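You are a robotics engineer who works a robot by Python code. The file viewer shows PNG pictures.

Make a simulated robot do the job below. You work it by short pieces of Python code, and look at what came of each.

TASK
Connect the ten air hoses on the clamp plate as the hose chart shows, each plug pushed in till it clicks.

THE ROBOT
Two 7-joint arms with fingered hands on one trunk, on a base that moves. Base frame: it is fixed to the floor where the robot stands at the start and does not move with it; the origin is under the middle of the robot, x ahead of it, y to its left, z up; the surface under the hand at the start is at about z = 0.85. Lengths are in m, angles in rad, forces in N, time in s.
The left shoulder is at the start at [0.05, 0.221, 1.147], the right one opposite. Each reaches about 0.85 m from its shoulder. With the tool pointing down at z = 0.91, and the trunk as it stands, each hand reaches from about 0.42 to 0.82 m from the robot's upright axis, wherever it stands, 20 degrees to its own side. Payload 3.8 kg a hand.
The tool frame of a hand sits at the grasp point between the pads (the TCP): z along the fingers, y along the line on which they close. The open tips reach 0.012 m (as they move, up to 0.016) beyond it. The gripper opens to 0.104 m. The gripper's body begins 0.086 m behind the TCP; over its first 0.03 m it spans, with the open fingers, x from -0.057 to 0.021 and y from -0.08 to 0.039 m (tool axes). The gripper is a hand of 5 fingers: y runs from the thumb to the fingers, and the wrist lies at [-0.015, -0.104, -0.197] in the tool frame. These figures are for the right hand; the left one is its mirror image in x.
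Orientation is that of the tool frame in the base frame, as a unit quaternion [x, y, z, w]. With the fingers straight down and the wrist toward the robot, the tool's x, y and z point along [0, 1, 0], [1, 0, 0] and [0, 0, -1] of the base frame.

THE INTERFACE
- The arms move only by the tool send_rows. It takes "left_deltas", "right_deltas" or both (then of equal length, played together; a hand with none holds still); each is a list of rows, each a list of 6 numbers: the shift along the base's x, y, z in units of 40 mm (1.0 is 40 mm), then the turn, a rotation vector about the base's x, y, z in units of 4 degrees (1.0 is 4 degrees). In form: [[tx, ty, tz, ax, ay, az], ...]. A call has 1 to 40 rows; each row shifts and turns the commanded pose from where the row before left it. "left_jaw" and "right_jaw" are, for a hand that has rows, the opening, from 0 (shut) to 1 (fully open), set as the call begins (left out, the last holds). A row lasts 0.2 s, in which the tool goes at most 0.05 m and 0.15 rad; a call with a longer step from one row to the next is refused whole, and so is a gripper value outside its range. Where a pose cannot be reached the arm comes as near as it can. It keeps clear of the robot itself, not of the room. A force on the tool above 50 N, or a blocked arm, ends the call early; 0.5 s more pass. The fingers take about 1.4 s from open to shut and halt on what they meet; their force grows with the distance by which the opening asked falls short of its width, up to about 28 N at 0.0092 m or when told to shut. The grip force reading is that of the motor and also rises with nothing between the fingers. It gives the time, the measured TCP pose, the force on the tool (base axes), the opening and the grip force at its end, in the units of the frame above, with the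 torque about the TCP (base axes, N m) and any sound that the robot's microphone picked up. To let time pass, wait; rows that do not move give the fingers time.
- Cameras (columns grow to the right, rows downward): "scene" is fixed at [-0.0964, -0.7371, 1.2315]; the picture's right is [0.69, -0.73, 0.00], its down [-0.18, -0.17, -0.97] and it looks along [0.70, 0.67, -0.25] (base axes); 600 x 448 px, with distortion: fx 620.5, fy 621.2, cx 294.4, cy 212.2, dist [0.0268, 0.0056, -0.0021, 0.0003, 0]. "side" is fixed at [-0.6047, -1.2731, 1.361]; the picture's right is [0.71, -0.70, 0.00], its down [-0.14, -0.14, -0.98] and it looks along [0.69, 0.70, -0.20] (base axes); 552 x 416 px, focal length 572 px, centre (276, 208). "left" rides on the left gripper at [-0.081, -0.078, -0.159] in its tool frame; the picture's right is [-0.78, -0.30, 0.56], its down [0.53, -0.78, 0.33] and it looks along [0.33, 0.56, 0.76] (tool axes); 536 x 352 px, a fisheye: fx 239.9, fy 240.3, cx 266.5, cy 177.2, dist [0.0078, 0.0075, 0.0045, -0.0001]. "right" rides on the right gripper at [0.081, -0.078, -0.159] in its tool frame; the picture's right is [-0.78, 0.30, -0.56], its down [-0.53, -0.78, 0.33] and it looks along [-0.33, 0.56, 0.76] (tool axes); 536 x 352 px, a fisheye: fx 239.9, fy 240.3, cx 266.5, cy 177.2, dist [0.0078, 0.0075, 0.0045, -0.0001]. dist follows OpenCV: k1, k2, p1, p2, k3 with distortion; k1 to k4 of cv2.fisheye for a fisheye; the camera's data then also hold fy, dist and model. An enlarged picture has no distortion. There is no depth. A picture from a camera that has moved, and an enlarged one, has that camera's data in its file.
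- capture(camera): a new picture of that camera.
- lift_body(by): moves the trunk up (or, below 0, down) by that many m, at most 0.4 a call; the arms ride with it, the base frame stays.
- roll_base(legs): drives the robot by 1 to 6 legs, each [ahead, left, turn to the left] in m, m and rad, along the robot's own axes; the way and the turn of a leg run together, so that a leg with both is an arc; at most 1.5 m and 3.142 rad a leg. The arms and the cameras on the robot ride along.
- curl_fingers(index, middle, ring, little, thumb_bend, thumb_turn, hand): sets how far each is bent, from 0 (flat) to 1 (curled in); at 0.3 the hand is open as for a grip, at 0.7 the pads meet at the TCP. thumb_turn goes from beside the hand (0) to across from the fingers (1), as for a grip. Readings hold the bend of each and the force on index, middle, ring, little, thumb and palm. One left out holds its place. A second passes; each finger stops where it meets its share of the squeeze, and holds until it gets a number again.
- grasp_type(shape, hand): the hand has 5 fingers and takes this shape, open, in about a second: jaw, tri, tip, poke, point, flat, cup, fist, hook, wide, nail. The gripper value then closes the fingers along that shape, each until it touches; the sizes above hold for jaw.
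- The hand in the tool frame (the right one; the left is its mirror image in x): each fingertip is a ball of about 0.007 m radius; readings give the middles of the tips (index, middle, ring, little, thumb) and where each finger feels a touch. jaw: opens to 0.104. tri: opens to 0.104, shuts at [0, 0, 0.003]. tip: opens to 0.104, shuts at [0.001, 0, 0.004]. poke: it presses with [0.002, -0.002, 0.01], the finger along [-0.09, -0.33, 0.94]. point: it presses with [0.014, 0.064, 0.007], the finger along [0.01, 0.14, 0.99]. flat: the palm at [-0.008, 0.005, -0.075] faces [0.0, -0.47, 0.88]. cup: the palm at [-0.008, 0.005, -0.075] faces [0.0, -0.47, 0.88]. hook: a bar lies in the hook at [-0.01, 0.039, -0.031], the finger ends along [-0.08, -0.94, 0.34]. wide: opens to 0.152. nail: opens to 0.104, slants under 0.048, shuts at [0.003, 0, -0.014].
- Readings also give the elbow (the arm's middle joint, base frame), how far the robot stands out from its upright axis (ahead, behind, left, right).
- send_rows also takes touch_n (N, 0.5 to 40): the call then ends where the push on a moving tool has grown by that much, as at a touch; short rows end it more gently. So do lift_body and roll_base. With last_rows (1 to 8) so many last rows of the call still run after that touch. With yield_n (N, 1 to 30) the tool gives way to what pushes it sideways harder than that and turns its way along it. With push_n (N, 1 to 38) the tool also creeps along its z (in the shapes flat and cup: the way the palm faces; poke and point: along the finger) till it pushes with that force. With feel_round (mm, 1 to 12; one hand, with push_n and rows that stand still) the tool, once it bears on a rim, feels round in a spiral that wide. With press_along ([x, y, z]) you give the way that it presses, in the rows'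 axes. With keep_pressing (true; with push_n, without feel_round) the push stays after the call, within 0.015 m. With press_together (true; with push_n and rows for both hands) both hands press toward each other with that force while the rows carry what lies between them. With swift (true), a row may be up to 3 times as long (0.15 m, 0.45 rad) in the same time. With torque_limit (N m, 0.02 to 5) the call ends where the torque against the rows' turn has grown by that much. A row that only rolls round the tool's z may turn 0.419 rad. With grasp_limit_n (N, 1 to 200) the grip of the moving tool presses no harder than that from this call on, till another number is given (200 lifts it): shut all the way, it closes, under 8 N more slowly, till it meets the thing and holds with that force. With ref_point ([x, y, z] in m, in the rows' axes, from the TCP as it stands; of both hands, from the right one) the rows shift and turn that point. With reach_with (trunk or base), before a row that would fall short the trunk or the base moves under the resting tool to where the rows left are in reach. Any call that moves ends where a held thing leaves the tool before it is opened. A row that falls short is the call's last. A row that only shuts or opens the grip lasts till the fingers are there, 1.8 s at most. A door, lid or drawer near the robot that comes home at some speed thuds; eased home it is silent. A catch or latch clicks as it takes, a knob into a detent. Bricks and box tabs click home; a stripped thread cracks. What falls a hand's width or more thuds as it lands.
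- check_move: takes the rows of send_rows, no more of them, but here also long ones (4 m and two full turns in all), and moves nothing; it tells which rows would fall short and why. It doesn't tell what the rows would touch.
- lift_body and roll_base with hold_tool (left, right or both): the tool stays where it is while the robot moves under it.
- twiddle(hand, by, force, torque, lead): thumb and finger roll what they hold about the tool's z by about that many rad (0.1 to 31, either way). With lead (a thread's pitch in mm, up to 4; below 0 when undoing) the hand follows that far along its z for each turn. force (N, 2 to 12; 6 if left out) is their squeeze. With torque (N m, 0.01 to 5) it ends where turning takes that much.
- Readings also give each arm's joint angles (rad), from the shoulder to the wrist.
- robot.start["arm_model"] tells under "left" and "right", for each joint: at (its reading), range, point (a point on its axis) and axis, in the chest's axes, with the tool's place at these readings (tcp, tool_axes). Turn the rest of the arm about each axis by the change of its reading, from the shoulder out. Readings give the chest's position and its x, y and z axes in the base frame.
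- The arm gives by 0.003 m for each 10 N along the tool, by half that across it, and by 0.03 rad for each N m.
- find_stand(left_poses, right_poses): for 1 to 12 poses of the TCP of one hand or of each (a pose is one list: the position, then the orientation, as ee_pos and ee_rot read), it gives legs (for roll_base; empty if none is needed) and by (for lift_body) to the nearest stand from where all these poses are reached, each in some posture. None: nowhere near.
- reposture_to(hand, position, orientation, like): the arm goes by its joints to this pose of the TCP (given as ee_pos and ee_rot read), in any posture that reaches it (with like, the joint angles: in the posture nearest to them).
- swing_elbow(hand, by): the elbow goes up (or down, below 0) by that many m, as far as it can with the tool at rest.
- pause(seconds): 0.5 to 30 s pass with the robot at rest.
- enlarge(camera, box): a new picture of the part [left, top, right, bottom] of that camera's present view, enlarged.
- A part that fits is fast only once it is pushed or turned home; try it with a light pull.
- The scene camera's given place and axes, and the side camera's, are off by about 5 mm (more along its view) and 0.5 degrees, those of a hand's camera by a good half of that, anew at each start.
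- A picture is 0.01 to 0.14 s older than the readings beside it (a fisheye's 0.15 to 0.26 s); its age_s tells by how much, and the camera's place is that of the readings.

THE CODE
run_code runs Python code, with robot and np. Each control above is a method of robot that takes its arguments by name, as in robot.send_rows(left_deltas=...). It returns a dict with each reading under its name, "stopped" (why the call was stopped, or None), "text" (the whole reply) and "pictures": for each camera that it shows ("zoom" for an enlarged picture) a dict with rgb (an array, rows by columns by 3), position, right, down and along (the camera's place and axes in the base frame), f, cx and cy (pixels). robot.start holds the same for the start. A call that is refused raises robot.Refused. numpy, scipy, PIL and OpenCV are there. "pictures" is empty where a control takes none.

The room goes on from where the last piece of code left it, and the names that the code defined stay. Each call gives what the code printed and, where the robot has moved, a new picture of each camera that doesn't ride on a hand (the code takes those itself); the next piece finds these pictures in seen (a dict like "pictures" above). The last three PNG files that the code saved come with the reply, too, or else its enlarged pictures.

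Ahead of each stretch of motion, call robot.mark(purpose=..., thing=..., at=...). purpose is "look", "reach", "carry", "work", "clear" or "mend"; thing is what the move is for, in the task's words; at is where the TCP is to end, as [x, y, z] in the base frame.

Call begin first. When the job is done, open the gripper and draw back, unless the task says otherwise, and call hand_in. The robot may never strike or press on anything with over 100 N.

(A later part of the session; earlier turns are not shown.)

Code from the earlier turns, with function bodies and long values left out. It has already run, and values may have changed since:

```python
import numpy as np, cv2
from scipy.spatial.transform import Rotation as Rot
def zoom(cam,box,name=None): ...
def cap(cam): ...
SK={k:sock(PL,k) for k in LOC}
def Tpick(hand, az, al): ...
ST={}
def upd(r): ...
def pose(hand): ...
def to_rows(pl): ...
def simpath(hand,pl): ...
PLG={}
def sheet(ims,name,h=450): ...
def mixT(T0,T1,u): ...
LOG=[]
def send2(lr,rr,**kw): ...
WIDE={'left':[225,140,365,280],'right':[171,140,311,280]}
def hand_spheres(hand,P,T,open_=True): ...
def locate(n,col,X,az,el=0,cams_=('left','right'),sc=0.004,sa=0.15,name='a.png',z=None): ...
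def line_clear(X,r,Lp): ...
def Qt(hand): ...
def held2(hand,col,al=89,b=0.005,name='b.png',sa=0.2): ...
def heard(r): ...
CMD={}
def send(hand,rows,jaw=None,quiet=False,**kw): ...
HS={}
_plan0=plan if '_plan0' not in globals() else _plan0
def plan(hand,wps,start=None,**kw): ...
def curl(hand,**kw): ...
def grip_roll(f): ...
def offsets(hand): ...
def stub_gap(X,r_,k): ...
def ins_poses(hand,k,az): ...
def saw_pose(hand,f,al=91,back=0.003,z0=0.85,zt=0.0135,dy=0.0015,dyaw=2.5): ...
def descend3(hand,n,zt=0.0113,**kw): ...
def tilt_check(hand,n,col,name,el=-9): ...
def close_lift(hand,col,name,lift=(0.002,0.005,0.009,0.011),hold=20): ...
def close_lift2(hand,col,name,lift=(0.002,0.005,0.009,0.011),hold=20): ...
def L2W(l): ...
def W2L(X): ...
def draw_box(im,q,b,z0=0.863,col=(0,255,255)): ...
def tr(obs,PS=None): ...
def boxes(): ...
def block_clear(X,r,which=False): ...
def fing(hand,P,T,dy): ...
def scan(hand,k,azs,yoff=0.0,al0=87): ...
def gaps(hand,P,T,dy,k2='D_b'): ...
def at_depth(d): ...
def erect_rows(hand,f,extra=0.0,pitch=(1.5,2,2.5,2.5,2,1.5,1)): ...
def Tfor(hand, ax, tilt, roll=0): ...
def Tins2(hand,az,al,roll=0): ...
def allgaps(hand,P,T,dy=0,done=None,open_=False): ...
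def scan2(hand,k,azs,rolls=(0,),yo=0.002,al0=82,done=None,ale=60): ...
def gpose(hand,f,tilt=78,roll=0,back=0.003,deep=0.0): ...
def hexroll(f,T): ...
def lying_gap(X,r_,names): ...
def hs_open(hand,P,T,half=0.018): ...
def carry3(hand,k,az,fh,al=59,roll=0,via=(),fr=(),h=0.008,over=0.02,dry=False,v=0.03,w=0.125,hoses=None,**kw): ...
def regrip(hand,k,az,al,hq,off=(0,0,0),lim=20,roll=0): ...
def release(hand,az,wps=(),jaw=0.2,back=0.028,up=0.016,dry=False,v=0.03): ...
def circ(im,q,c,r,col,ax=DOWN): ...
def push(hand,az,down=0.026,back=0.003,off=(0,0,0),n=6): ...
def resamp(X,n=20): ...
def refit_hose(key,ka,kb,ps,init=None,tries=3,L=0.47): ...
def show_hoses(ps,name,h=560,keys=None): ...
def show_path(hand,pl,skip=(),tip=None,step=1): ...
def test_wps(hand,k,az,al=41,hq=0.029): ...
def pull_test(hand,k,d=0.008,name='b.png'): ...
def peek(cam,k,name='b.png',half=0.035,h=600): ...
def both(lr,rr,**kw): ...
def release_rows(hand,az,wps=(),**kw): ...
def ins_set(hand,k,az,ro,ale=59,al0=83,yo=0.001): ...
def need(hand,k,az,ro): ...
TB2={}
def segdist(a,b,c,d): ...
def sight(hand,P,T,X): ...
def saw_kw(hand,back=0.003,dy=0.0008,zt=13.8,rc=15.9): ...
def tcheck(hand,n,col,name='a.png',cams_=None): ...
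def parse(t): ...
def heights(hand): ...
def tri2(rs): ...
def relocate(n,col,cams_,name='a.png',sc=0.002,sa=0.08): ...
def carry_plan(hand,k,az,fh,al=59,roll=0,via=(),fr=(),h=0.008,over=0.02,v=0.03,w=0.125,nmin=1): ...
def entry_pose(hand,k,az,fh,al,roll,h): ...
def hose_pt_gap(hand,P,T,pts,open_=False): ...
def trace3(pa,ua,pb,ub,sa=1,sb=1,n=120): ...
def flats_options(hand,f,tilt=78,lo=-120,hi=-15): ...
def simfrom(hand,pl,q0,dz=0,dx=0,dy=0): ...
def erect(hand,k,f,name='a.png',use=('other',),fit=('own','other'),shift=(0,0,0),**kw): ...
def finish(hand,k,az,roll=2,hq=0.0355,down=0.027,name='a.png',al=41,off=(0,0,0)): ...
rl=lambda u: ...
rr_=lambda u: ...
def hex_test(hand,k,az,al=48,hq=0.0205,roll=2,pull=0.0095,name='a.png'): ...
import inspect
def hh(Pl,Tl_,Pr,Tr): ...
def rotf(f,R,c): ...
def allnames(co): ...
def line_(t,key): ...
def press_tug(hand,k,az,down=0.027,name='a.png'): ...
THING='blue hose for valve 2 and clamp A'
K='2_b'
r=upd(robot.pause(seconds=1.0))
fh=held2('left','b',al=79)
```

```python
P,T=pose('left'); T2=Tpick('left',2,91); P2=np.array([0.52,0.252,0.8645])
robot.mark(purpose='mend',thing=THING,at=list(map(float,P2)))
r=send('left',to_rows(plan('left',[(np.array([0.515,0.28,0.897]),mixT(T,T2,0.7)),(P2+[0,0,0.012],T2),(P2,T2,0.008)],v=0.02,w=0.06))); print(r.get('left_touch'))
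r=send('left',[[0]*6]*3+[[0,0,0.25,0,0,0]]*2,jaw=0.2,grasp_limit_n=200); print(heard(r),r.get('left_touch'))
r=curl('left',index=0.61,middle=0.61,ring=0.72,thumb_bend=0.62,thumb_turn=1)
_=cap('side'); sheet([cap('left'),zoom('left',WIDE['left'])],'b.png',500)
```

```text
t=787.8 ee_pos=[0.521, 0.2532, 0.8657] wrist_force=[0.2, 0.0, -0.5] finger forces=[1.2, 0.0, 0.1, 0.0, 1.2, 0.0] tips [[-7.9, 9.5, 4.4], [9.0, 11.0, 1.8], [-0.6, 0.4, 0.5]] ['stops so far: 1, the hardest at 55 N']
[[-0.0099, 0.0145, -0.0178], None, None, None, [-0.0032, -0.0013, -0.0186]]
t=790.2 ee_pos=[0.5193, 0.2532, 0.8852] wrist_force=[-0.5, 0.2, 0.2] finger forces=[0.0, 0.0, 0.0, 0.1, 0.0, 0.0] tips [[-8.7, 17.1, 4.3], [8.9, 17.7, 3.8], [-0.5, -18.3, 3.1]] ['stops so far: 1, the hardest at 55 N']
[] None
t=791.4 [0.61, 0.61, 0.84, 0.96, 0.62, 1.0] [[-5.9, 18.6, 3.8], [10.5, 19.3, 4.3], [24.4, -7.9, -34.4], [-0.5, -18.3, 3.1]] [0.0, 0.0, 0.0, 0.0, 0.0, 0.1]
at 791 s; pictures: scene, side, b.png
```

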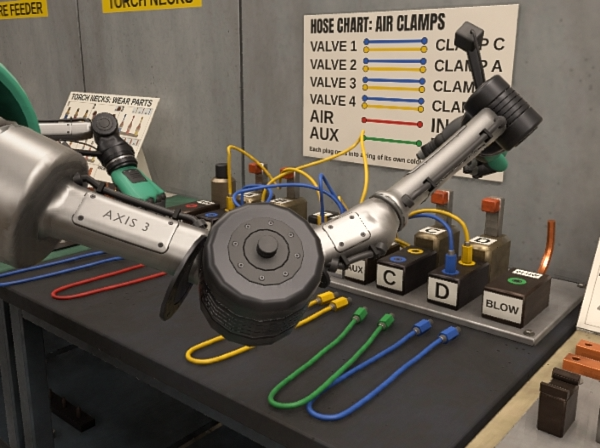

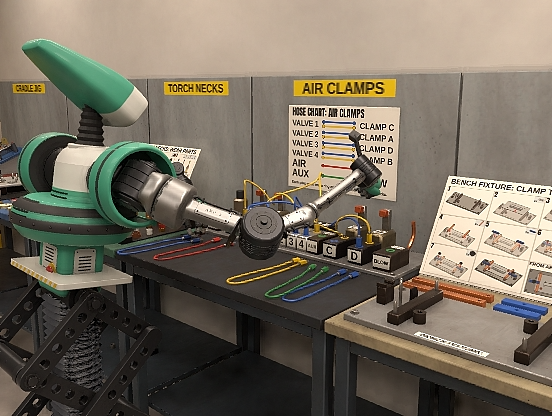

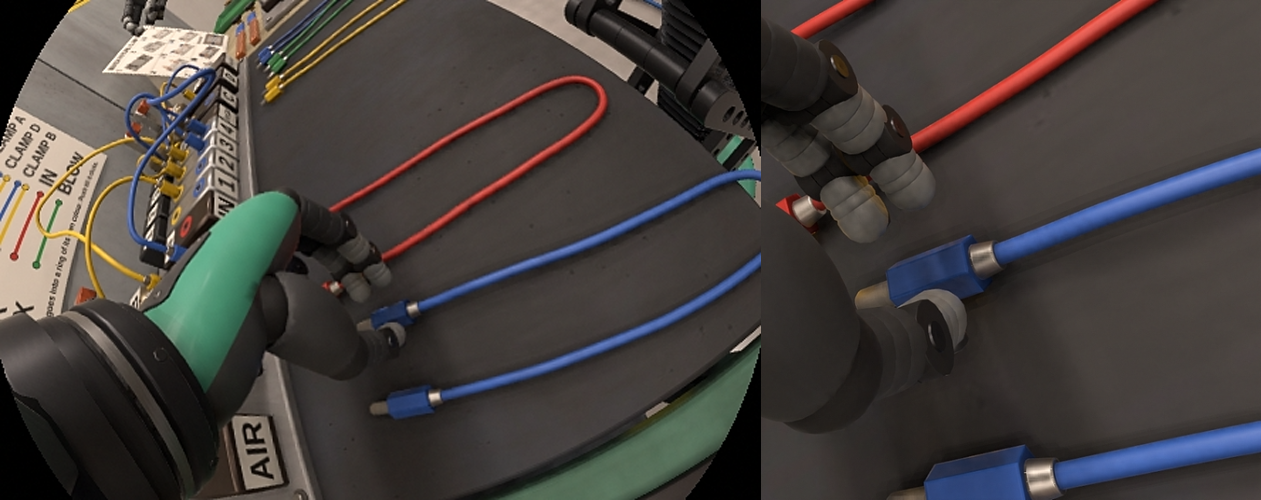

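```python
r=upd(robot.pause(seconds=0.8)); print(ST['left_bend'],np.round(np.array(ST['left_fingertips'])*1000,1).tolist())
_=cap('side'); f=locate('b1a','b',[0.52,0.249,0.8568],2,cams_=('left','right'),sc=0.004,sa=0.12,z=0.0005)
print(saw_kw('left',back=.003,dy=.0006,zt=13.6,rc=15.2))
for i,t in enumerate(LOG):
    for h_ in('left','right'):
        b_=eval(line_(t,h_+'_bend')); ff=eval(line_(t,h_+'_finger forces'))
        if 0.68<b_[2]<0.78 and ff[4]>2:
            tp=np.array(eval(line_(t,h_+'_fingertips'))); P_=np.array(eval(line_(t,h_+'_ee_pos'))); T_=Rot.from_quat(eval(line_(t,h_+'_ee_rot'))).as_matrix(); tc=eval(line_(t,h_+'_touch').replace('-,','None,').replace('-]','None]'))
            print(i,line_(t,'t:'),h_,b_[:3],b_[4],'z',np.round(1000*(P_[2]-0.85),1),np.round(((P_+tp@T_.T)[[0,1,2,4],2]-0.85)*1000,1),'y',np.round(tp[[0,1,4],1]*1000,1),[None if tc[j] is None else round(1000*(tc[j][2]-tp[j][2]),1) for j in(0,1,4)],ff[:5])
```

```text
[0.61, 0.61, 0.79, 0.96, 0.62, 1.0] [[-5.9, 18.6, 3.8], [10.5, 19.3, 4.3], [25.9, -7.4, -21.1], [35.9, -8.0, -62.5], [-0.5, -18.3, 3.1]]
b1a [0.5253 0.2504 0.8564] az -8.1 el 0.2 roll 59 cost -64.7 
[(64.7, [0.0, 0.0, 0.0]), (64.4, [-0.0, -0.0, 0.0]), (61.8, [-0.0, -0.2, 0.2]), (6.2, [-0.0, -0.2, 0.3])]
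{'al': 138.84184343649054, 'zt': 0.0136, 'back': 0.003, 'dy': 0.0006, 'dyaw': -16.59144194394276}
82 253.7 left [0.62, 0.61, 0.72] 0.71 z 76.5 [71.5 71.  78.7 72.8] y [ 16.2  16.5 -10. ] [np.float64(-3.2), np.float64(0.8), np.float64(-0.2)] [3.5, 6.3, 3.1, 0.0, 9.8]
94 279.0 left [0.56, 0.61, 0.7] 0.7 z 14.3 [ 6.7  8.7 15.1 11. ] y [20.6 16.7 -6.1] [np.float64(-0.4), np.float64(1.1), np.float64(1.0)] [9.4, 6.4, 2.9, 0.0, 17.3]
104 296.0 left [0.61, 0.62, 0.71] 0.7 z 17.4 [12.8 11.1 17.  13.1] y [ 15.4  15.8 -10. ] [np.float64(1.2), np.float64(2.3), np.float64(2.3)] [4.5, 5.0, 0.0, 0.1, 8.7]
107 299.0 left [0.61, 0.61, 0.72] 0.71 z 14.9 [10.   9.8 17.9 10.9] y [18.6 17.9 -9.5] [np.float64(-2.3), np.float64(0.4), np.float64(2.1)] [4.6, 4.1, 0.1, 0.0, 8.9]
124 326.9 right [0.64, 0.61, 0.72] 0.71 z 12.9 [ 7.8  7.2 16.3  8.5] y [14.3 16.8 -9.5] [np.float64(-4.1), np.float64(1.7), np.float64(-2.8)] [4.6, 6.6, 0.3, 0.0, 8.1]
132 341.8 right [0.62, 0.62, 0.73] 0.7 z 14.8 [10.4  8.8 17.  11.2] y [ 14.9  15.7 -11.1] [np.float64(-0.3), np.float64(4.0), np.float64(1.3)] [4.2, 9.5, 0.0, 0.0, 9.2]
133 343.1 right [0.56, 0.57, 0.73] 0.73 z 38.9 [33.  31.3 41.1 38.4] y [23.5 21.8 -1.7] [np.float64(-0.4), np.float64(0.2), np.float64(0.4)] [8.5, 6.2, 0.0, 0.0, 14.8]
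196 458.5 left [0.6, 0.61, 0.72] 0.7 z 14.5 [ 8.3  9.2 16.3 11.3] y [16.9 16.7 -8.6] [np.float64(-5.9), np.float64(2.5), np.float64(-1.5)] [3.4, 6.9, 3.3, 0.0, 9.3]
197 459.7 left [0.57, 0.59, 0.72] 0.72 z 38.6 [32.2 31.9 40.4 36.7] y [19.7 19.  -5.2] [np.float64(-5.2), np.float64(1.7), np.float64(-0.7)] [6.7, 5.2, 1.0, 0.0, 11.7]
198 460.9 left [0.59, 0.6, 0.75] 0.72 z 38.5 [33.  32.6 46.5 35.6] y [19.3 18.1 -5.8] [np.float64(-4.8), np.float64(-1.2), np.float64(-1.6)] [5.7, 5.9, 0.0, 0.1, 11.4]
199 462.1 left [0.58, 0.61, 0.75] 0.74 z 17.7 [12.3 11.1 23.8 15.1] y [19.7 17.7 -5.2] [np.float64(-6.0), np.float64(-0.4), np.float64(-2.2)] [6.2, 4.3, 0.0, 0.1, 10.5]
203 467.9 left [0.61, 0.62, 0.73] 0.69 z 15.1 [ 9.9  8.4 18.2 10.9] y [ 16.1  16.4 -11.8] [np.float64(-0.4), np.float64(0.0), np.float64(1.5)] [3.9, 3.2, 2.1, 0.1, 6.9]
204 468.9 left [0.59, 0.61, 0.72] 0.7 z 32.4 [27.4 25.5 34.1 30.1] y [18.1 17.7 -8.8] [np.float64(1.7), np.float64(1.2), np.float64(3.5)] [5.2, 4.3, 0.1, 0.0, 9.9]
211 477.4 left [0.63, 0.62, 0.72] 0.71 z 14.0 [ 9.1  8.3 15.2 10.3] y [ 14.1  17.  -10.6] [np.float64(-3.1), np.float64(-0.5), np.float64(-2.3)] [3.4, 5.9, 3.6, 0.0, 8.0]
212 478.3 left [0.64, 0.65, 0.75] 0.69 z 12.7 [ 7.4  8.1 18.4  8.7] y [ 12.8  13.7 -10.8] [np.float64(-1.5), np.float64(-0.3), np.float64(-3.2)] [7.0, 4.5, 0.0, 0.0, 8.5]
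213 479.3 left [0.64, 0.64, 0.75] 0.69 z 28.7 [23.4 24.1 34.4 26. ] y [ 12.8  13.7 -10.4] [np.float64(-5.1), np.float64(0.1), np.float64(-0.7)] [3.7, 4.5, 0.0, 0.0, 8.6]
227 517.5 right [0.61, 0.62, 0.72] 0.71 z 16.8 [12.  11.1 18.1 12.9] y [17.2 16.  -9.4] [np.float64(1.3), np.float64(2.3), np.float64(3.0)] [4.2, 4.9, 3.1, 0.0, 9.2]
231 522.2 right [0.62, 0.64, 0.73] 0.69 z 13.4 [ 8.2  9.3 16.7  8.9] y [ 14.9  15.2 -11.6] [np.float64(-0.1), np.float64(1.7), np.float64(1.9)] [3.8, 4.6, 0.0, 0.0, 9.4]
236 528.1 right [0.61, 0.62, 0.73] 0.69 z 13.4 [ 7.4  8.1 16.7  9.3] y [ 16.   16.4 -11.1] [np.float64(-0.7), np.float64(2.4), np.float64(1.0)] [3.3, 7.0, 0.1, 0.0, 9.7]
335 782.6 left [0.6, 0.62, 0.73] 0.71 z 14.1 [ 9.4  8.  16.2 11.3] y [16.2 16.4 -8.6] [np.float64(-2.8), np.float64(2.7), np.float64(-0.7)] [3.6, 10.4, 0.2, 0.0, 9.2]
at 792 s; pictures: scene, side, a.png
```

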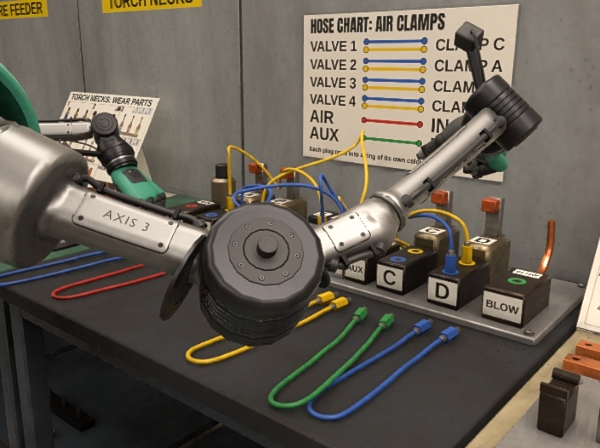

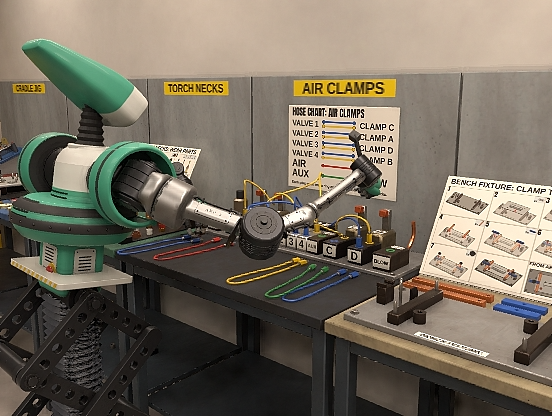

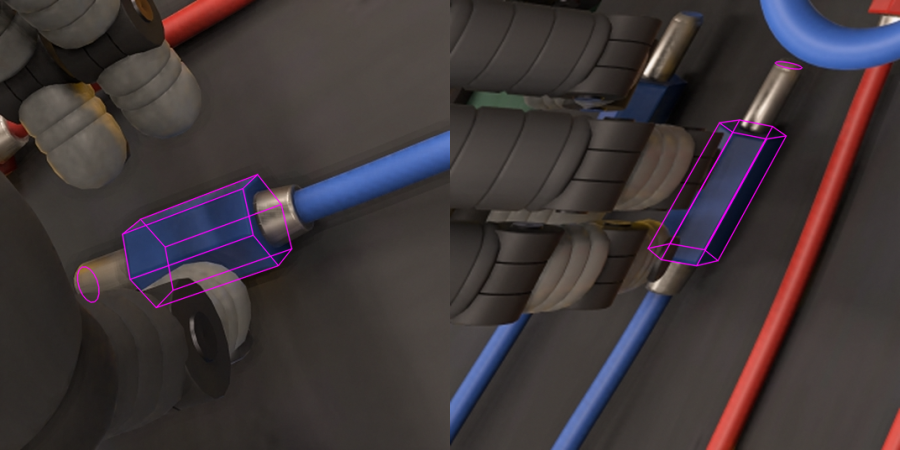

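```python
Pg,Tg=saw_pose('left',PLG['b1a'],al=95,zt=0.0141,dy=0.0006,dyaw=1.0)
robot.mark(purpose='reach',thing=THING,at=list(map(float,Pg)))
r=send('left',to_rows(plan('left',[(Pg+[0,0,0.017],Tg)],v=0.004,w=0.035)),grasp_limit_n=200)
print(ST['left_bend'],np.round(np.array(ST['left_fingertips'])*1000,1).tolist())
kw=saw_kw('left',back=.003,dy=.0006,zt=14.1,rc=15.0); print(kw)
```

```text
t=794.2 ee_pos=[0.5227, 0.2499, 0.8795] wrist_force=[-0.2, -1.2, 0.3] finger forces=[0.0, 0.0, 0.1, 0.1, 0.1, 0.0] tips [[-5.9, 18.6, 3.8], [10.5, 19.3, 4.3], [-0.5, -18.3, 3.1]] ['stops so far: 1, the hardest at 55 N']
[0.61, 0.61, 0.72, 0.96, 0.62, 1.0] [[-5.9, 18.6, 3.8], [10.5, 19.3, 4.3], [26.8, 2.2, -2.6], [35.9, -8.0, -62.5], [-0.5, -18.3, 3.1]]
{'al': 93.63687552569311, 'zt': 0.0141, 'back': 0.003, 'dy': 0.0006, 'dyaw': 4.489594663338541}
at 794 s; pictures: scene, side
```

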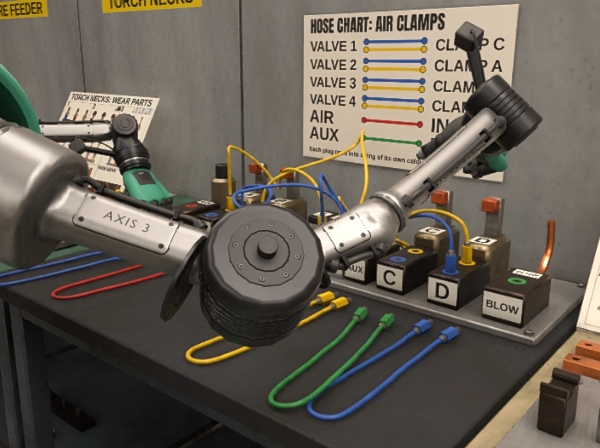

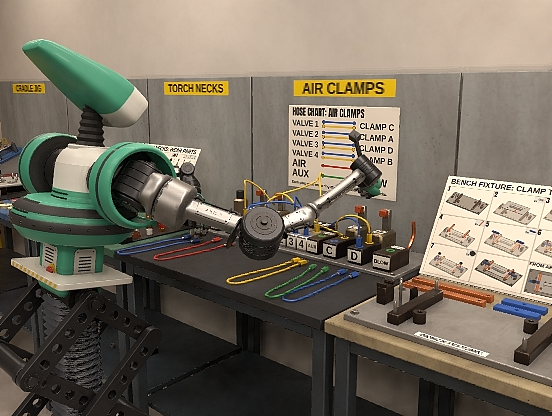

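```python
kw=dict(al=94.0,zt=0.0139,back=0.003,dy=0.001,dyaw=3.0)
r=descend3('left','b1a',**kw); heights('left'); print(round(1000*(pose('left')[0][2]-0.85),1))
g=tcheck('left','b1a','b')
```

```text
t=795.7 ee_pos=[0.5238, 0.2523, 0.8664] wrist_force=[0.8, 0.4, 1.8] finger forces=[0.0, 0.1, 1.9, 0.1, 0.0, 0.1] tips [[-5.9, 18.6, 3.8], [10.5, 19.3, 4.3], [-0.5, -18.3, 3.1]] ['stops so far: 1, the hardest at 55 N']
[None, None, [0.0231, 0.001, 0.004], None, None]
heights [13.2 11.4 17.  13.2] touch [None, None, 10.7, None, None] ring [0.0231, 0.001, 0.004] [0.0, 0.1, 1.9, 0.1, 0.0, 0.1]
16.4
tmp [0.5267 0.2512 0.8589] az -8.5 el -5.7 roll 2 cost -46.0 
[(46.0, [0.0, 0.0, 0.0]), (45.6, [0.1, -0.1, -0.2]), (45.1, [0.0, -0.1, -0.1]), (7.3, [-0.1, -0.0, -0.4])]
in tool [3.5 0.8 7.2] tilt 88.6
at 796 s; pictures: scene, side, a.png
```

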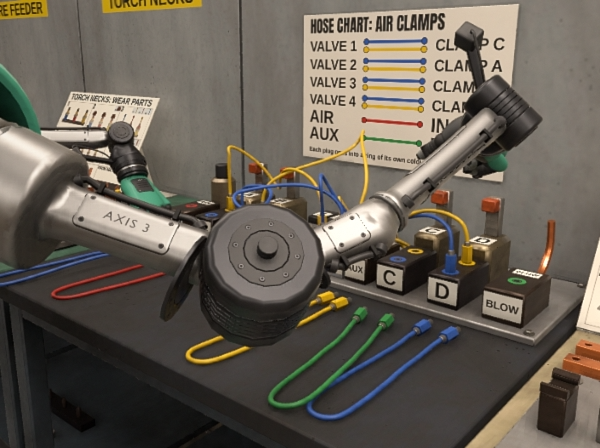

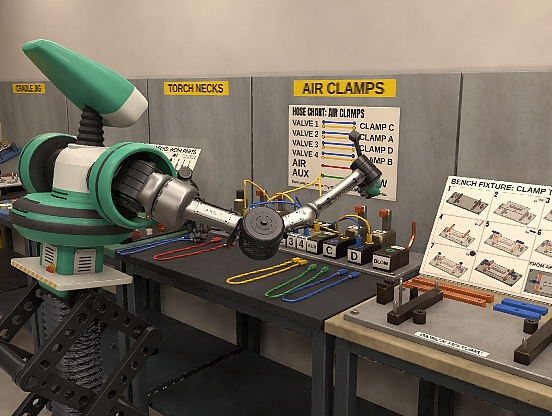

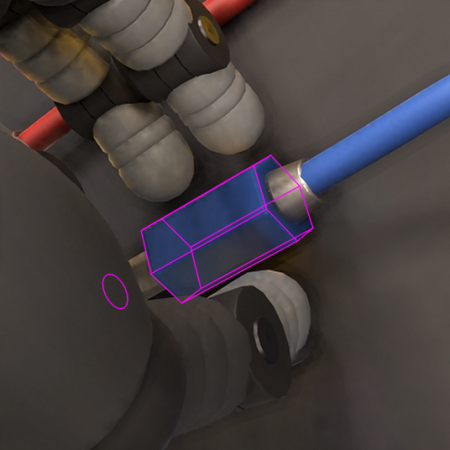

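```python
r=send('left',[[0,0,-0.0027/0.04,0,0,0]]); heights('left'); print(round(1000*(pose('left')[0][2]-0.85),1))
g=tcheck('left','b1a','b')
```

```text
t=797.2 ee_pos=[0.5234, 0.2504, 0.8625] wrist_force=[0.5, 1.1, 2.7] finger forces=[0.1, 0.2, 3.1, 0.0, 0.1, 0.0] tips [[-5.9, 18.6, 3.8], [10.5, 19.3, 4.3], [-0.5, -18.3, 3.1]] ['stops so far: 1, the hardest at 55 N']
heights [ 9.2  7.5 14.7  9.4] touch [None, None, 8.3, None, None] ring [0.023, 0.0042, 0.0025] [0.1, 0.2, 3.1, 0.0, 0.1, 0.0]
12.5
tmp [0.5257 0.2481 0.8593] az -13.2 el -12.7 roll -1 cost -50.7 
[(50.7, [0.0, 0.0, 0.0]), (50.6, [0.0, -0.0, -0.0]), (50.4, [0.0, -0.0, -0.0]), (10.4, [-0.2, -0.2, -0.2])]
in tool [2.8 2.1 3. ] tilt 81.6
at 797 s; pictures: scene, side, a.png
```

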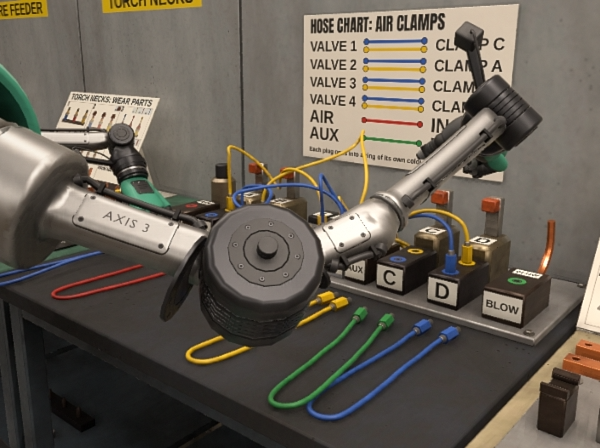

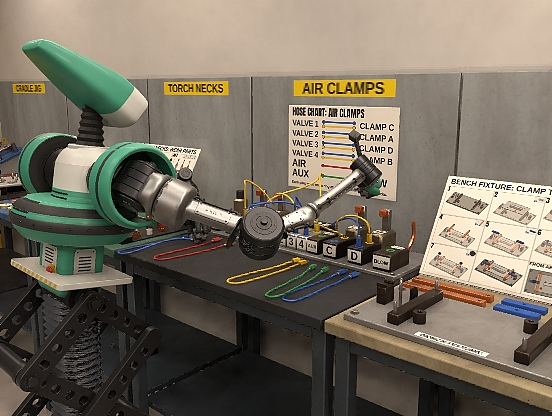

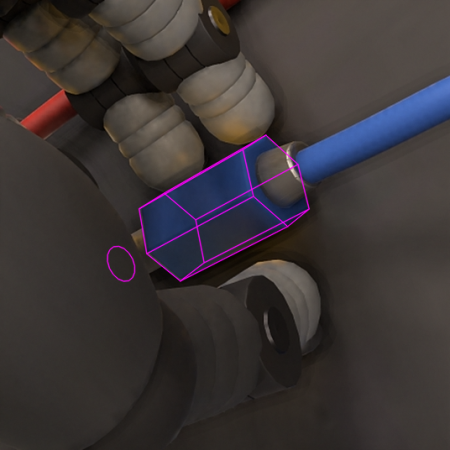

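```python
print(np.round((CMD['left'][0]-pose('left')[0])*1000,1))
r=send('left',[[0,-0.0005/0.04,0.0014/0.04,0,0,0]]); heights('left'); print(round(1000*(pose('left')[0][2]-0.85),1))
g=tcheck('left','b1a','b')
```

```text
[-0.8  0.9 -1.3]
t=801.1 ee_pos=[0.5225, 0.2507, 0.8629] wrist_force=[0.3, -0.3, 1.0] finger forces=[0.0, 0.0, 0.0, 0.1, 0.0, 0.1] tips [[-5.9, 18.6, 3.8], [12.3, 18.6, 3.3], [-0.5, -18.3, 3.1]] ['stops so far: 1, the hardest at 55 N']
heights [ 9.7  8.8 13.3  9.7] touch [None, None, 8.6, None, None] ring [0.023, 0.0042, 0.0025] [0.0, 0.0, 0.0, 0.1, 0.0, 0.1]
12.9
tmp [0.5208 0.2517 0.8584] az -17.3 el -10.6 roll 63 cost -15.4 
[(15.4, [0.0, 0.0, 0.0]), (14.9, [0.1, 0.1, 0.1]), (14.6, [-0.8, -0.2, -0.6]), (-6.1, [-0.5, -0.2, -0.6])]
in tool [-1.4 -0.9  4.6] tilt 83.7
at 801 s; pictures: scene, side, a.png
```

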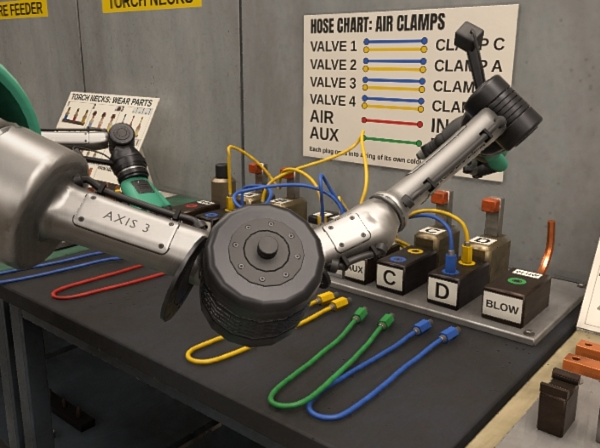

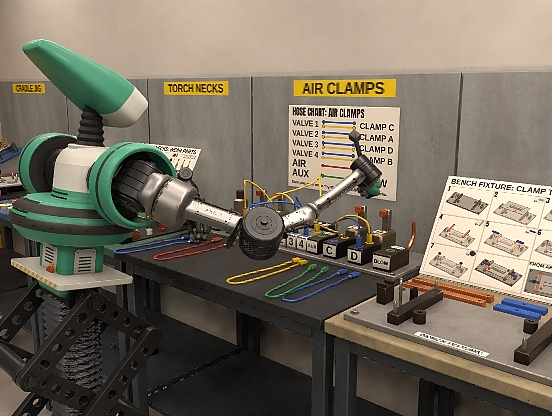

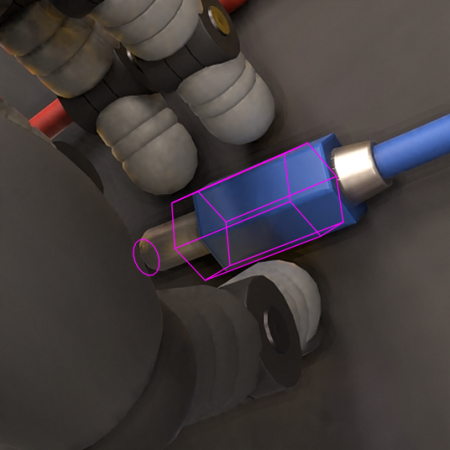

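```python
robot.mark(purpose='mend',thing=THING,at=[0.514,0.252,0.864])
r=send('left',[[-0.003/0.04,0,0.007/0.04,0,0,-0.3]]*2)
r=curl('left',ring=0.73)
_=cap('side'); f=locate('b1a','b',[0.518,0.251,0.8565],-10,cams_=('left','right'),sc=0.003,sa=0.1,z=0.0003)
print(np.round(np.array(ST['left_fingertips'])*1000,1).tolist(), saw_kw('left',back=.003,dy=.0006,zt=14.0,rc=15.0))
```

```text
t=802.1 ee_pos=[0.5175, 0.2506, 0.8783] wrist_force=[1.3, 1.1, -1.3] finger forces=[0.0, 0.1, 0.1, 0.0, 0.0, 0.1] tips [[-5.9, 18.6, 3.8], [11.2, 19.1, 3.8], [-0.5, -18.3, 3.1]] ['stops so far: 1, the hardest at 55 N']
t=803.1 [0.61, 0.61, 0.73, 0.96, 0.62, 1.0] [[-5.9, 18.6, 3.8], [11.2, 19.1, 3.8], [27.1, 0.3, -5.9], [-0.5, -18.3, 3.1]] [0.0, 0.0, 0.0, 0.0, 0.0, 0.1]
b1a [0.516  0.2524 0.8565] az -12.6 el 0.7 roll 1 cost -55.2 
[(55.2, [0.0, 0.0, 0.0]), (55.1, [0.0, 0.1, 0.0]), (54.1, [0.0, 0.0, -0.0]), (37.8, [0.0, 0.3, 0.0])]
[[-5.9, 18.6, 3.8], [11.2, 19.1, 3.8], [27.1, 0.3, -5.9], [35.9, -8.0, -62.5], [-0.5, -18.3, 3.1]] {'al': 100.41704889351327, 'zt': 0.014, 'back': 0.003, 'dy': 0.0006, 'dyaw': 0.42284708127736037}
at 803 s; pictures: scene, side, a.png
```

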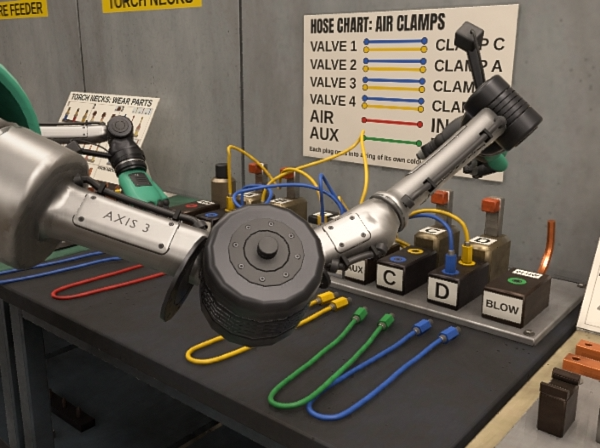

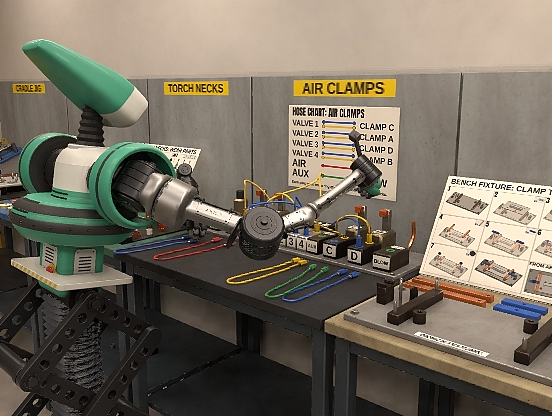

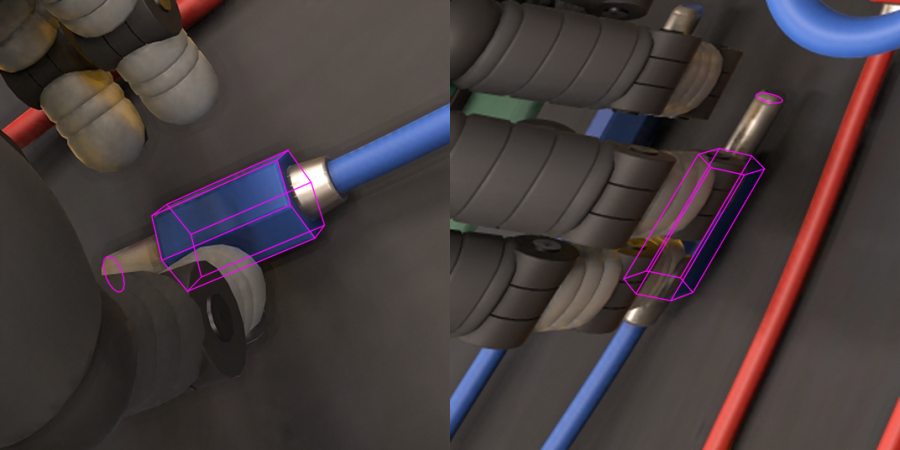

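```python
def saw_close(hand,n,kw,tol=0.7):
    robot.mark(purpose='reach',thing=THING,at=list(map(float,saw_pose(hand,PLG[n],**kw)[0])))
    r=descend3(hand,n,**kw); heights(hand); e=1000*(pose(hand)[0][2]-0.85-kw['zt']); print('err',round(e,1))
    if e>tol+0.3:
        r=send(hand,[[0,0,-(e-0.7)/40,0,0,0]]); heights(hand); e=1000*(pose(hand)[0][2]-0.85-kw['zt']); print('err',round(e,1))
    if ST[hand+'_finger forces'][2]<0.8: print('ring not pressing'); return None
    r=curl(hand,index=0.72,middle=0.72,thumb_bend=0.72); o=offsets(hand); print(r.get(hand+'_touch'),o,ST[hand+'_wrist_force'],round(1000*(pose(hand)[0][2]-0.85),1)); return o
kw=saw_kw('left',back=.003,dy=.0006,zt=14.0,rc=15.3)
o=saw_close('left','b1a',kw)
_=cap('side'); fh=held2('left','b'); print(round(grip_roll(fh),1))
```

```text
t=804.8 ee_pos=[0.5148, 0.2533, 0.8646] wrist_force=[1.1, -0.5, 2.1] finger forces=[0.0, 0.1, 3.0, 0.0, 0.0, 0.0] tips [[-5.9, 18.6, 3.8], [11.2, 19.1, 3.8], [-0.5, -18.3, 3.1]] ['stops so far: 1, the hardest at 55 N']
[None, None, [0.024, 0.0005, 0.0017], None, None]
heights [11.8  9.  14.4 11.6] touch [None, None, 8.9, None, None] ring [0.024, 0.0005, 0.0017] [0.0, 0.1, 3.0, 0.0, 0.0, 0.0]
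err 0.6
t=806.0 [0.61, 0.63, 0.73, 0.96, 0.69, 1.0] [[-7.5, 16.6, 4.5], [12.2, 14.6, 3.8], [25.8, 0.2, -4.1], [-1.0, -11.2, 3.7]] [3.2, 3.5, 2.9, 0.0, 7.8, 0.0]
[[-0.0074, 0.0129, 0.004], [0.0101, 0.0101, 0.0055], [0.0238, -0.0003, 0.0015], None, [-0.0003, -0.006, 0.0044]] [-0.5, 1.7, 0.7] [-0.8, 0.6, 4.0] 15.7
held: centre [4.1 2.2 6.2] tilt 87.5 side -4.1 alts [(37.9, [0.0, 0.0, 0.0]), (37.6, [-0.0, -0.0, -0.1]), (37.6, [0.1, -0.2, -0.3]), (37.5, [0.0, -0.2, -0.3])]
-1.7
at 806 s; pictures: scene, side, b.png
```

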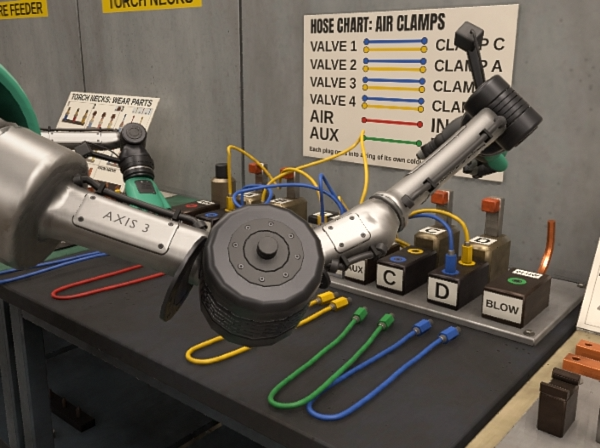

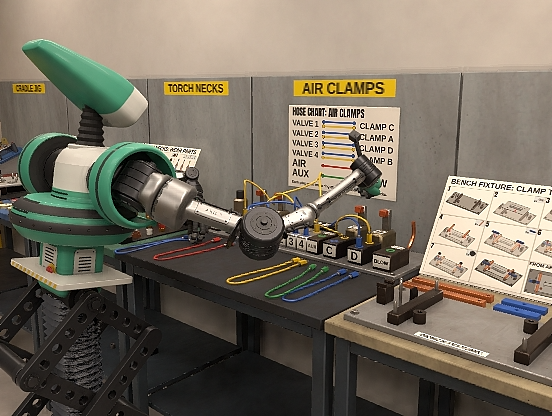

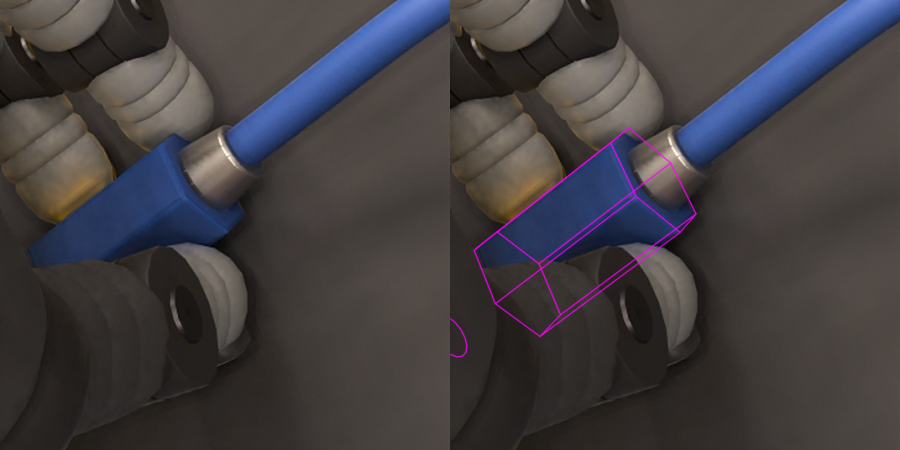

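```python
robot.mark(purpose='carry',thing=THING,at=list(map(float,SK[K]+[0,0,0.035])))
r=send('left',[[0,0,0.05,0,0,0],[0,0,0.1,0,0,0],[0,0,0.2,0,0,0],[0,0,0.3,0,0,0],[0,0,0.3,0,0,0]],jaw=0,grasp_limit_n=20); print(r.get('left_touch'),offsets('left') if r.get('left_touch') else None)
_=cap('side'); fh=held2('left','b',al=87); print(round(grip_roll(fh),1))
for az,ro in[(-15,0),(-30,3),(-45,8),(-45,12)]:
    Pe,Te=entry_pose('left',K,az,fh,58,ro,-0.003); print(az,ro,allgaps('left',Pe,Te,0.002),'finish',allgaps('left',SK[K]+[0,0,0.0355-0.012]-Tins2('left',az,41,2)@Qt('left'),Tins2('left',az,41,2),0.002))
```

```text
t=807.4 ee_pos=[0.5134, 0.2537, 0.9027] wrist_force=[0.1, 0.8, -0.9] finger forces=[7.2, 6.5, 0.0, 0.1, 13.3, 0.0] tips [[-9.1, 14.7, 4.0], [10.2, 14.3, 3.4], [-1.8, -9.8, 4.4]] ['stops so far: 1, the hardest at 55 N']
[[-0.0092, 0.0109, 0.003], [0.0093, 0.0105, 0.0031], None, None, [-0.0009, -0.0071, 0.005]] [-1.0, -0.3, 0.6]
held: centre [3.9 3.1 6. ] tilt 89.5 side -0.8 alts [(29.1, [0.0, 0.0, 0.0]), (29.0, [0.0, 0.1, 0.1]), (28.9, [0.0, 0.1, 0.1]), (28.5, [-0.0, 0.1, 0.1])]
-10.0
-15 0 [11 11  7  9] finish [11 16 14 18]
-30 3 [11  8  5 11] finish [11 16 16 22]
-45 8 [12  4  5 13] finish [11 16 19 26]
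-45 12 [12  5  4 14] finish [11 16 19 26]
at 808 s; pictures: scene, side, b.png
```

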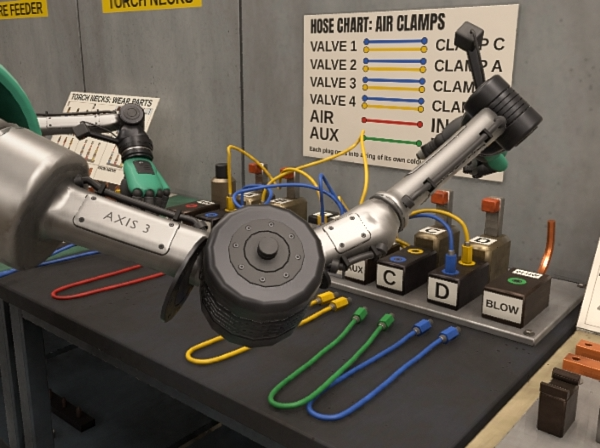

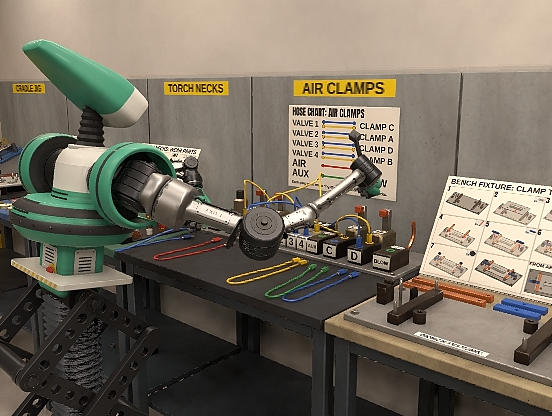

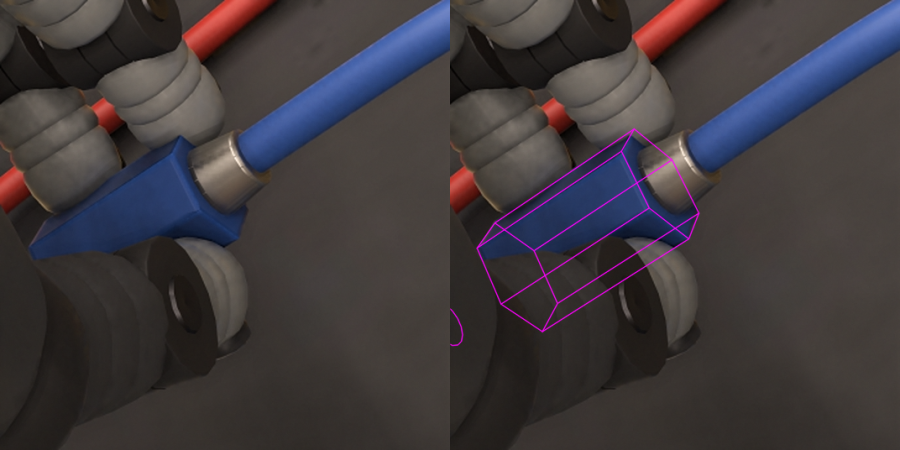

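```python
fh['ct']=np.array([0.003,0.002,0.0045])
for az in(-10,-20,-30,-40):
  for al,ro in[(62,0),(66,0),(70,0),(66,6)]:
    Pe,Te=entry_pose('left',K,az,fh,al,ro,-0.003); X_,r_2=hand_spheres('left',Pe,Te,open_=False); print(az,al,ro,allgaps('left',Pe,Te,0.002),int(1000*line_clear(X_,r_2,HS['4Bb'])))
pl=carry3('left',K,-25,fh,al=66,roll=0,via=[(0.52,0.20,0.95),(0.55,0.08,0.965),(0.62,0.01,0.962)],fr=[0.3,0.8,1],dry=True,over=0.016,hoses=['4Bb'])
```

```text
-10 62 0 [10  8  7 10] 8
-10 66 0 [10  7  8 11] 12
-10 70 0 [11  5  9 12] 16
-10 66 6 [12  8  5  9] 15
-20 62 0 [10  8  8 12] 1
-20 66 0 [10  6  9 13] 5
-20 70 0 [11  4 10 14] 11
-20 66 6 [12  7  6 12] 10
-30 62 0 [10  4  8 14] -6
-30 66 0 [10  3  9 15] 0
-30 70 0 [11  2 10 15] 6
-30 66 6 [12  4  6 13] 4
-40 62 0 [10 -1  8 14] -9
-40 66 0 [10 -3  9 15] 0
-40 70 0 [11 -4 11 16] 8
-40 66 6 [12 -2  7 15] 2
30 turn [-76.  26. 149.] q [ 0.83 -0.24 -0.76  1.22 -0.76 -1.24  2.41] elbow [0.26 0.19 0.95] err 0.0001 lean [-21.    8.9]
[0.543 0.244 0.895] [ 42  44 128 129] [129]
[0.544 0.241 0.899] [ 48  49 127 127] [128]
[0.545 0.236 0.905] [ 55  54 127 125] [127]
[0.546 0.231 0.912] [ 62  60 128 126] [127]
[0.546 0.226 0.918] [ 69  66 130 127] [128]
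[0.546 0.221 0.923] [ 76  72 132 129] [130]
[0.547 0.216 0.929] [ 83  78 134 131] [133]
[0.547 0.21  0.934] [ 89  83 134 131] [132]
[0.547 0.203 0.936] [ 92  86 130 127] [127]
[0.548 0.195 0.936] [ 94  87 125 123] [123]
[0.549 0.186 0.936] [ 95  88 121 118] [118]
[0.549 0.178 0.936] [ 96  90 117 115] [114]
[0.55  0.169 0.936] [ 97  91 114 112] [107]
[0.55  0.159 0.936] [ 98  92 111 109] [99]
[0.55  0.15  0.936] [ 99  94 109 107] [92]
[0.55  0.14  0.936] [100  95 107 106] [85]
[0.55  0.129 0.936] [100  97 106 105] [78]
[0.55  0.119 0.936] [101  95 106 105] [71]
[0.551 0.108 0.937] [102  93 107 106] [65]
[0.553 0.095 0.937] [100  92 106 105] [57]
[0.562 0.081 0.936] [ 93  89 102 101] [48]
[0.574 0.065 0.935] [82 86 96 95] [42]
[0.587 0.048 0.934] [71 84 93 92] [34]
[0.601 0.031 0.933] [60 75 93 91] [26]
[0.618 0.016 0.932] [47 61 78 78] [11]
[0.642 0.003 0.933] [37 49 54 52] [-6]
[ 0.668 -0.009  0.934] [36 35 30 26] [-20]
[ 0.686 -0.016  0.93 ] [32 21 17 13] [-17]
[ 0.691 -0.019  0.924] [25 12 12 10] [-10]
[ 0.691 -0.019  0.92 ] [21  9 11 10] [-7]
entry [10  5  9 14]
at 808 s; pictures: none, as the robot has not moved
```

```python
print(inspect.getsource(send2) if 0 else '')
P,T=pose('left'); AZ=-22; Tt=Tins2('left',AZ,66,0)
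p1=_plan0('left',[(np.array([0.53,0.24,0.965]),mixT(T,Tt,0.3))],v=0.03,w=0.125); print(len(p1[0]))
P1=p1[0][-1][0]+[0,-0.16,0]; T1=p1[0][-1][1]
tipt=fh['ct']+0.028*fh['at']; a=Tt@fh['at']; Pt=SK[K]-a*0.008/(-a[2])-Tt@tipt
p2=_plan0('left',[(np.array([0.555,0.05,0.962]),mixT(T,Tt,0.85)),(np.array([0.62,0.01,0.958]),Tt),(Pt+[0,0,0.012],Tt),(Pt,Tt,0.014)],v=0.03,w=0.125,start=(P1,T1))
o1=simpath('left',p1); o2=simfrom('left',p2,o1[-1][0],dy=-0.16)
for (p_,t_),x in list(zip(p2[0],o2))[::2]+[(p2[0][-1],o2[-1])]:
    X_,r_2=hand_spheres('left',p_,t_,open_=False); print(np.round(p_,3),allgaps('left',p_,t_,0.002),int(1000*line_clear(X_,r_2,HS['4Bb'])),np.round(x[0],2),np.round(x[-1][3],2),round(x[1],4))
X_,r_2=hand_spheres('left',P1,T1,open_=False); print(int(1000*line_clear(X_,r_2,HS['4Bb'])))
PRr_,TRr_=pose('right'); X_,r_2=hand_spheres('right',PRr_+[0,-0.16,0],TRr_); print(block_clear(X_,r_2),X_[:,2].min())
```

```text
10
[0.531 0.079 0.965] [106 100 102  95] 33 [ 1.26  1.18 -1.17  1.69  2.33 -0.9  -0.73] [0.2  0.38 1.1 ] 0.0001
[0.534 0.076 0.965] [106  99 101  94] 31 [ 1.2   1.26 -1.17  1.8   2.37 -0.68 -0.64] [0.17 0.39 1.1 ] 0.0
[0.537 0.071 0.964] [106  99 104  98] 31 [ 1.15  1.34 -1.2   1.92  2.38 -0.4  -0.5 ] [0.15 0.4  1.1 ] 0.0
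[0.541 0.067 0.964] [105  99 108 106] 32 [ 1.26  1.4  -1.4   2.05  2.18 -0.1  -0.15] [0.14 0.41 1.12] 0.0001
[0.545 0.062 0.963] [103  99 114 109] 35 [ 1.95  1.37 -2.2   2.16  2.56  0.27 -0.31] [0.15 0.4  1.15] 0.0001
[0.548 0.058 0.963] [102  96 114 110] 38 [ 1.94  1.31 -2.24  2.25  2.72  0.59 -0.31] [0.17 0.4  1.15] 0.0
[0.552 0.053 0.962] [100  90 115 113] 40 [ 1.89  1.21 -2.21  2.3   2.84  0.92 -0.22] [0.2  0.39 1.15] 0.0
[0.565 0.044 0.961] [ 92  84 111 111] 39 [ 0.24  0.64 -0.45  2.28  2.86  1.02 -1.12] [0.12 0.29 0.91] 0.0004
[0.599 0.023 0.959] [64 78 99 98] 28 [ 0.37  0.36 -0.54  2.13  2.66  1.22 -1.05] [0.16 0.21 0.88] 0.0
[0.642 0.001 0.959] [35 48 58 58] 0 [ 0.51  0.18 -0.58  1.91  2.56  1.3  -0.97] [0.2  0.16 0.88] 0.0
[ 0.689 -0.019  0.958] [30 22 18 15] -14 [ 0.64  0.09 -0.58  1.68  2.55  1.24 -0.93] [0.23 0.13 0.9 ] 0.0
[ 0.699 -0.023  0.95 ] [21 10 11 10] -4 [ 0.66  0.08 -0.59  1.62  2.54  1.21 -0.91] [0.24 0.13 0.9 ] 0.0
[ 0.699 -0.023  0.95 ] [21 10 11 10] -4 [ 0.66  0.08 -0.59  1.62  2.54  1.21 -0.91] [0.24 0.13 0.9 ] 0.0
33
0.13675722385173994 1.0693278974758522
at 808 s; pictures: none, as the robot has not moved
```

```python
def trial(wps,dy=-0.16,show_=True):
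    p1=_plan0('left',wps,v=0.03,w=0.14); P1=p1[0][-1][0]+[0,dy,0]; T1=p1[0][-1][1]
    p2=_plan0('left',[(np.array([0.62,0.01,0.955]),Tt),(Pt+[0,0,0.010],Tt),(Pt,Tt,0.014)],v=0.03,w=0.125,start=(P1,T1))
    o1=simpath('left',p1); o2=simfrom('left',p2,o1[-1][0],dy=dy)
    if show_:
        for (p_,t_),x in list(zip(p1[0],o1))[::2]+list(zip(p2[0],o2))[::2]+[(p2[0][-1],o2[-1])]:
            X_,r_2=hand_spheres('left',p_,t_,open_=False); print(np.round(p_,3),allgaps('left',p_,t_,0.002),int(1000*line_clear(X_,r_2,HS['4Bb'])),np.round(x[0],2),np.round(x[-1][3],2),round(x[1],4))
    return p1,p2
p1,p2=trial([(np.array([0.535,0.24,0.945]),mixT(T,Tt,0.3)),(np.array([0.575,0.20,0.958]),Tt)])
```

```text
[0.514 0.253 0.904] [ 42  44 128 129] 130 [ 1.44  0.84 -1.31  1.36  2.06 -1.53 -1.21] [0.28 0.48 1.09] 0.0001
[0.52  0.25  0.916] [ 55  54 132 130] 132 [ 1.39  0.91 -1.26  1.4   2.14 -1.4  -1.1 ] [0.26 0.5  1.09] 0.0
[0.526 0.245 0.928] [ 69  65 136 133] 141 [ 1.33  1.01 -1.21  1.48  2.23 -1.22 -0.96] [0.24 0.52 1.09] 0.0
[0.533 0.241 0.941] [ 82  77 139 135] 141 [ 1.26  1.11 -1.18  1.6   2.31 -1.   -0.83] [0.21 0.53 1.09] 0.0
[0.539 0.236 0.946] [ 88  81 138 139] 140 [ 1.18  1.21 -1.17  1.73  2.37 -0.73 -0.71] [0.18 0.55 1.09] 0.0
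[0.544 0.231 0.948] [ 89  83 135 137] 138 [ 1.11  1.3  -1.19  1.87  2.4  -0.43 -0.57] [0.16 0.56 1.1 ] 0.0
[0.549 0.226 0.95 ] [ 85  84 132 132] 133 [ 1.2   1.36 -1.36  2.01  2.29 -0.09 -0.29] [0.15 0.56 1.11] 0.0
[0.554 0.221 0.951] [ 82  87 127 128] 129 [ 1.69  1.35 -1.96  2.13  2.59  0.29 -0.36] [0.16 0.56 1.13] 0.0001
[0.559 0.216 0.953] [ 81  84 122 123] 123 [ 1.68  1.29 -1.99  2.22  2.75  0.65 -0.35] [0.18 0.56 1.13] 0.0
[0.565 0.21  0.955] [ 79  80 117 118] 118 [ 1.69  1.16 -2.03  2.26  2.86  1.01 -0.22] [0.21 0.54 1.13] 0.0006
[0.57  0.205 0.956] [ 77  77 113 114] 114 [ 0.34  0.68 -0.58  2.26  2.8   1.16 -0.93] [0.14 0.45 0.92] 0.0
[0.574 0.201 0.958] [ 76  76 108 111] 110 [ 0.39  0.48 -0.62  2.21  2.66  1.38 -0.87] [0.16 0.4  0.89] 0.0
[0.581 0.036 0.958] [ 79  75 106 106] 39 [ 0.42  0.43 -0.63  2.17  2.64  1.41 -0.86] [0.17 0.23 0.89] 0.0001
[0.62  0.011 0.956] [46 59 79 81] 17 [ 0.53  0.33 -0.67  2.    2.62  1.38 -0.86] [0.2  0.2  0.89] 0.0
[ 0.669 -0.011  0.958] [30 33 33 31] -11 [ 0.66  0.23 -0.68  1.78  2.63  1.32 -0.85] [0.23 0.17 0.91] 0.0
[ 0.698 -0.023  0.953] [25 12 12 10] -7 [ 0.73  0.17 -0.69  1.63  2.62  1.27 -0.82] [0.25 0.15 0.92] 0.0
[ 0.699 -0.023  0.95 ] [21 10 11 10] -4 [ 0.73  0.17 -0.69  1.62  2.62  1.26 -0.82] [0.25 0.15 0.92] 0.0
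at 808 s; pictures: none, as the robot has not moved
```

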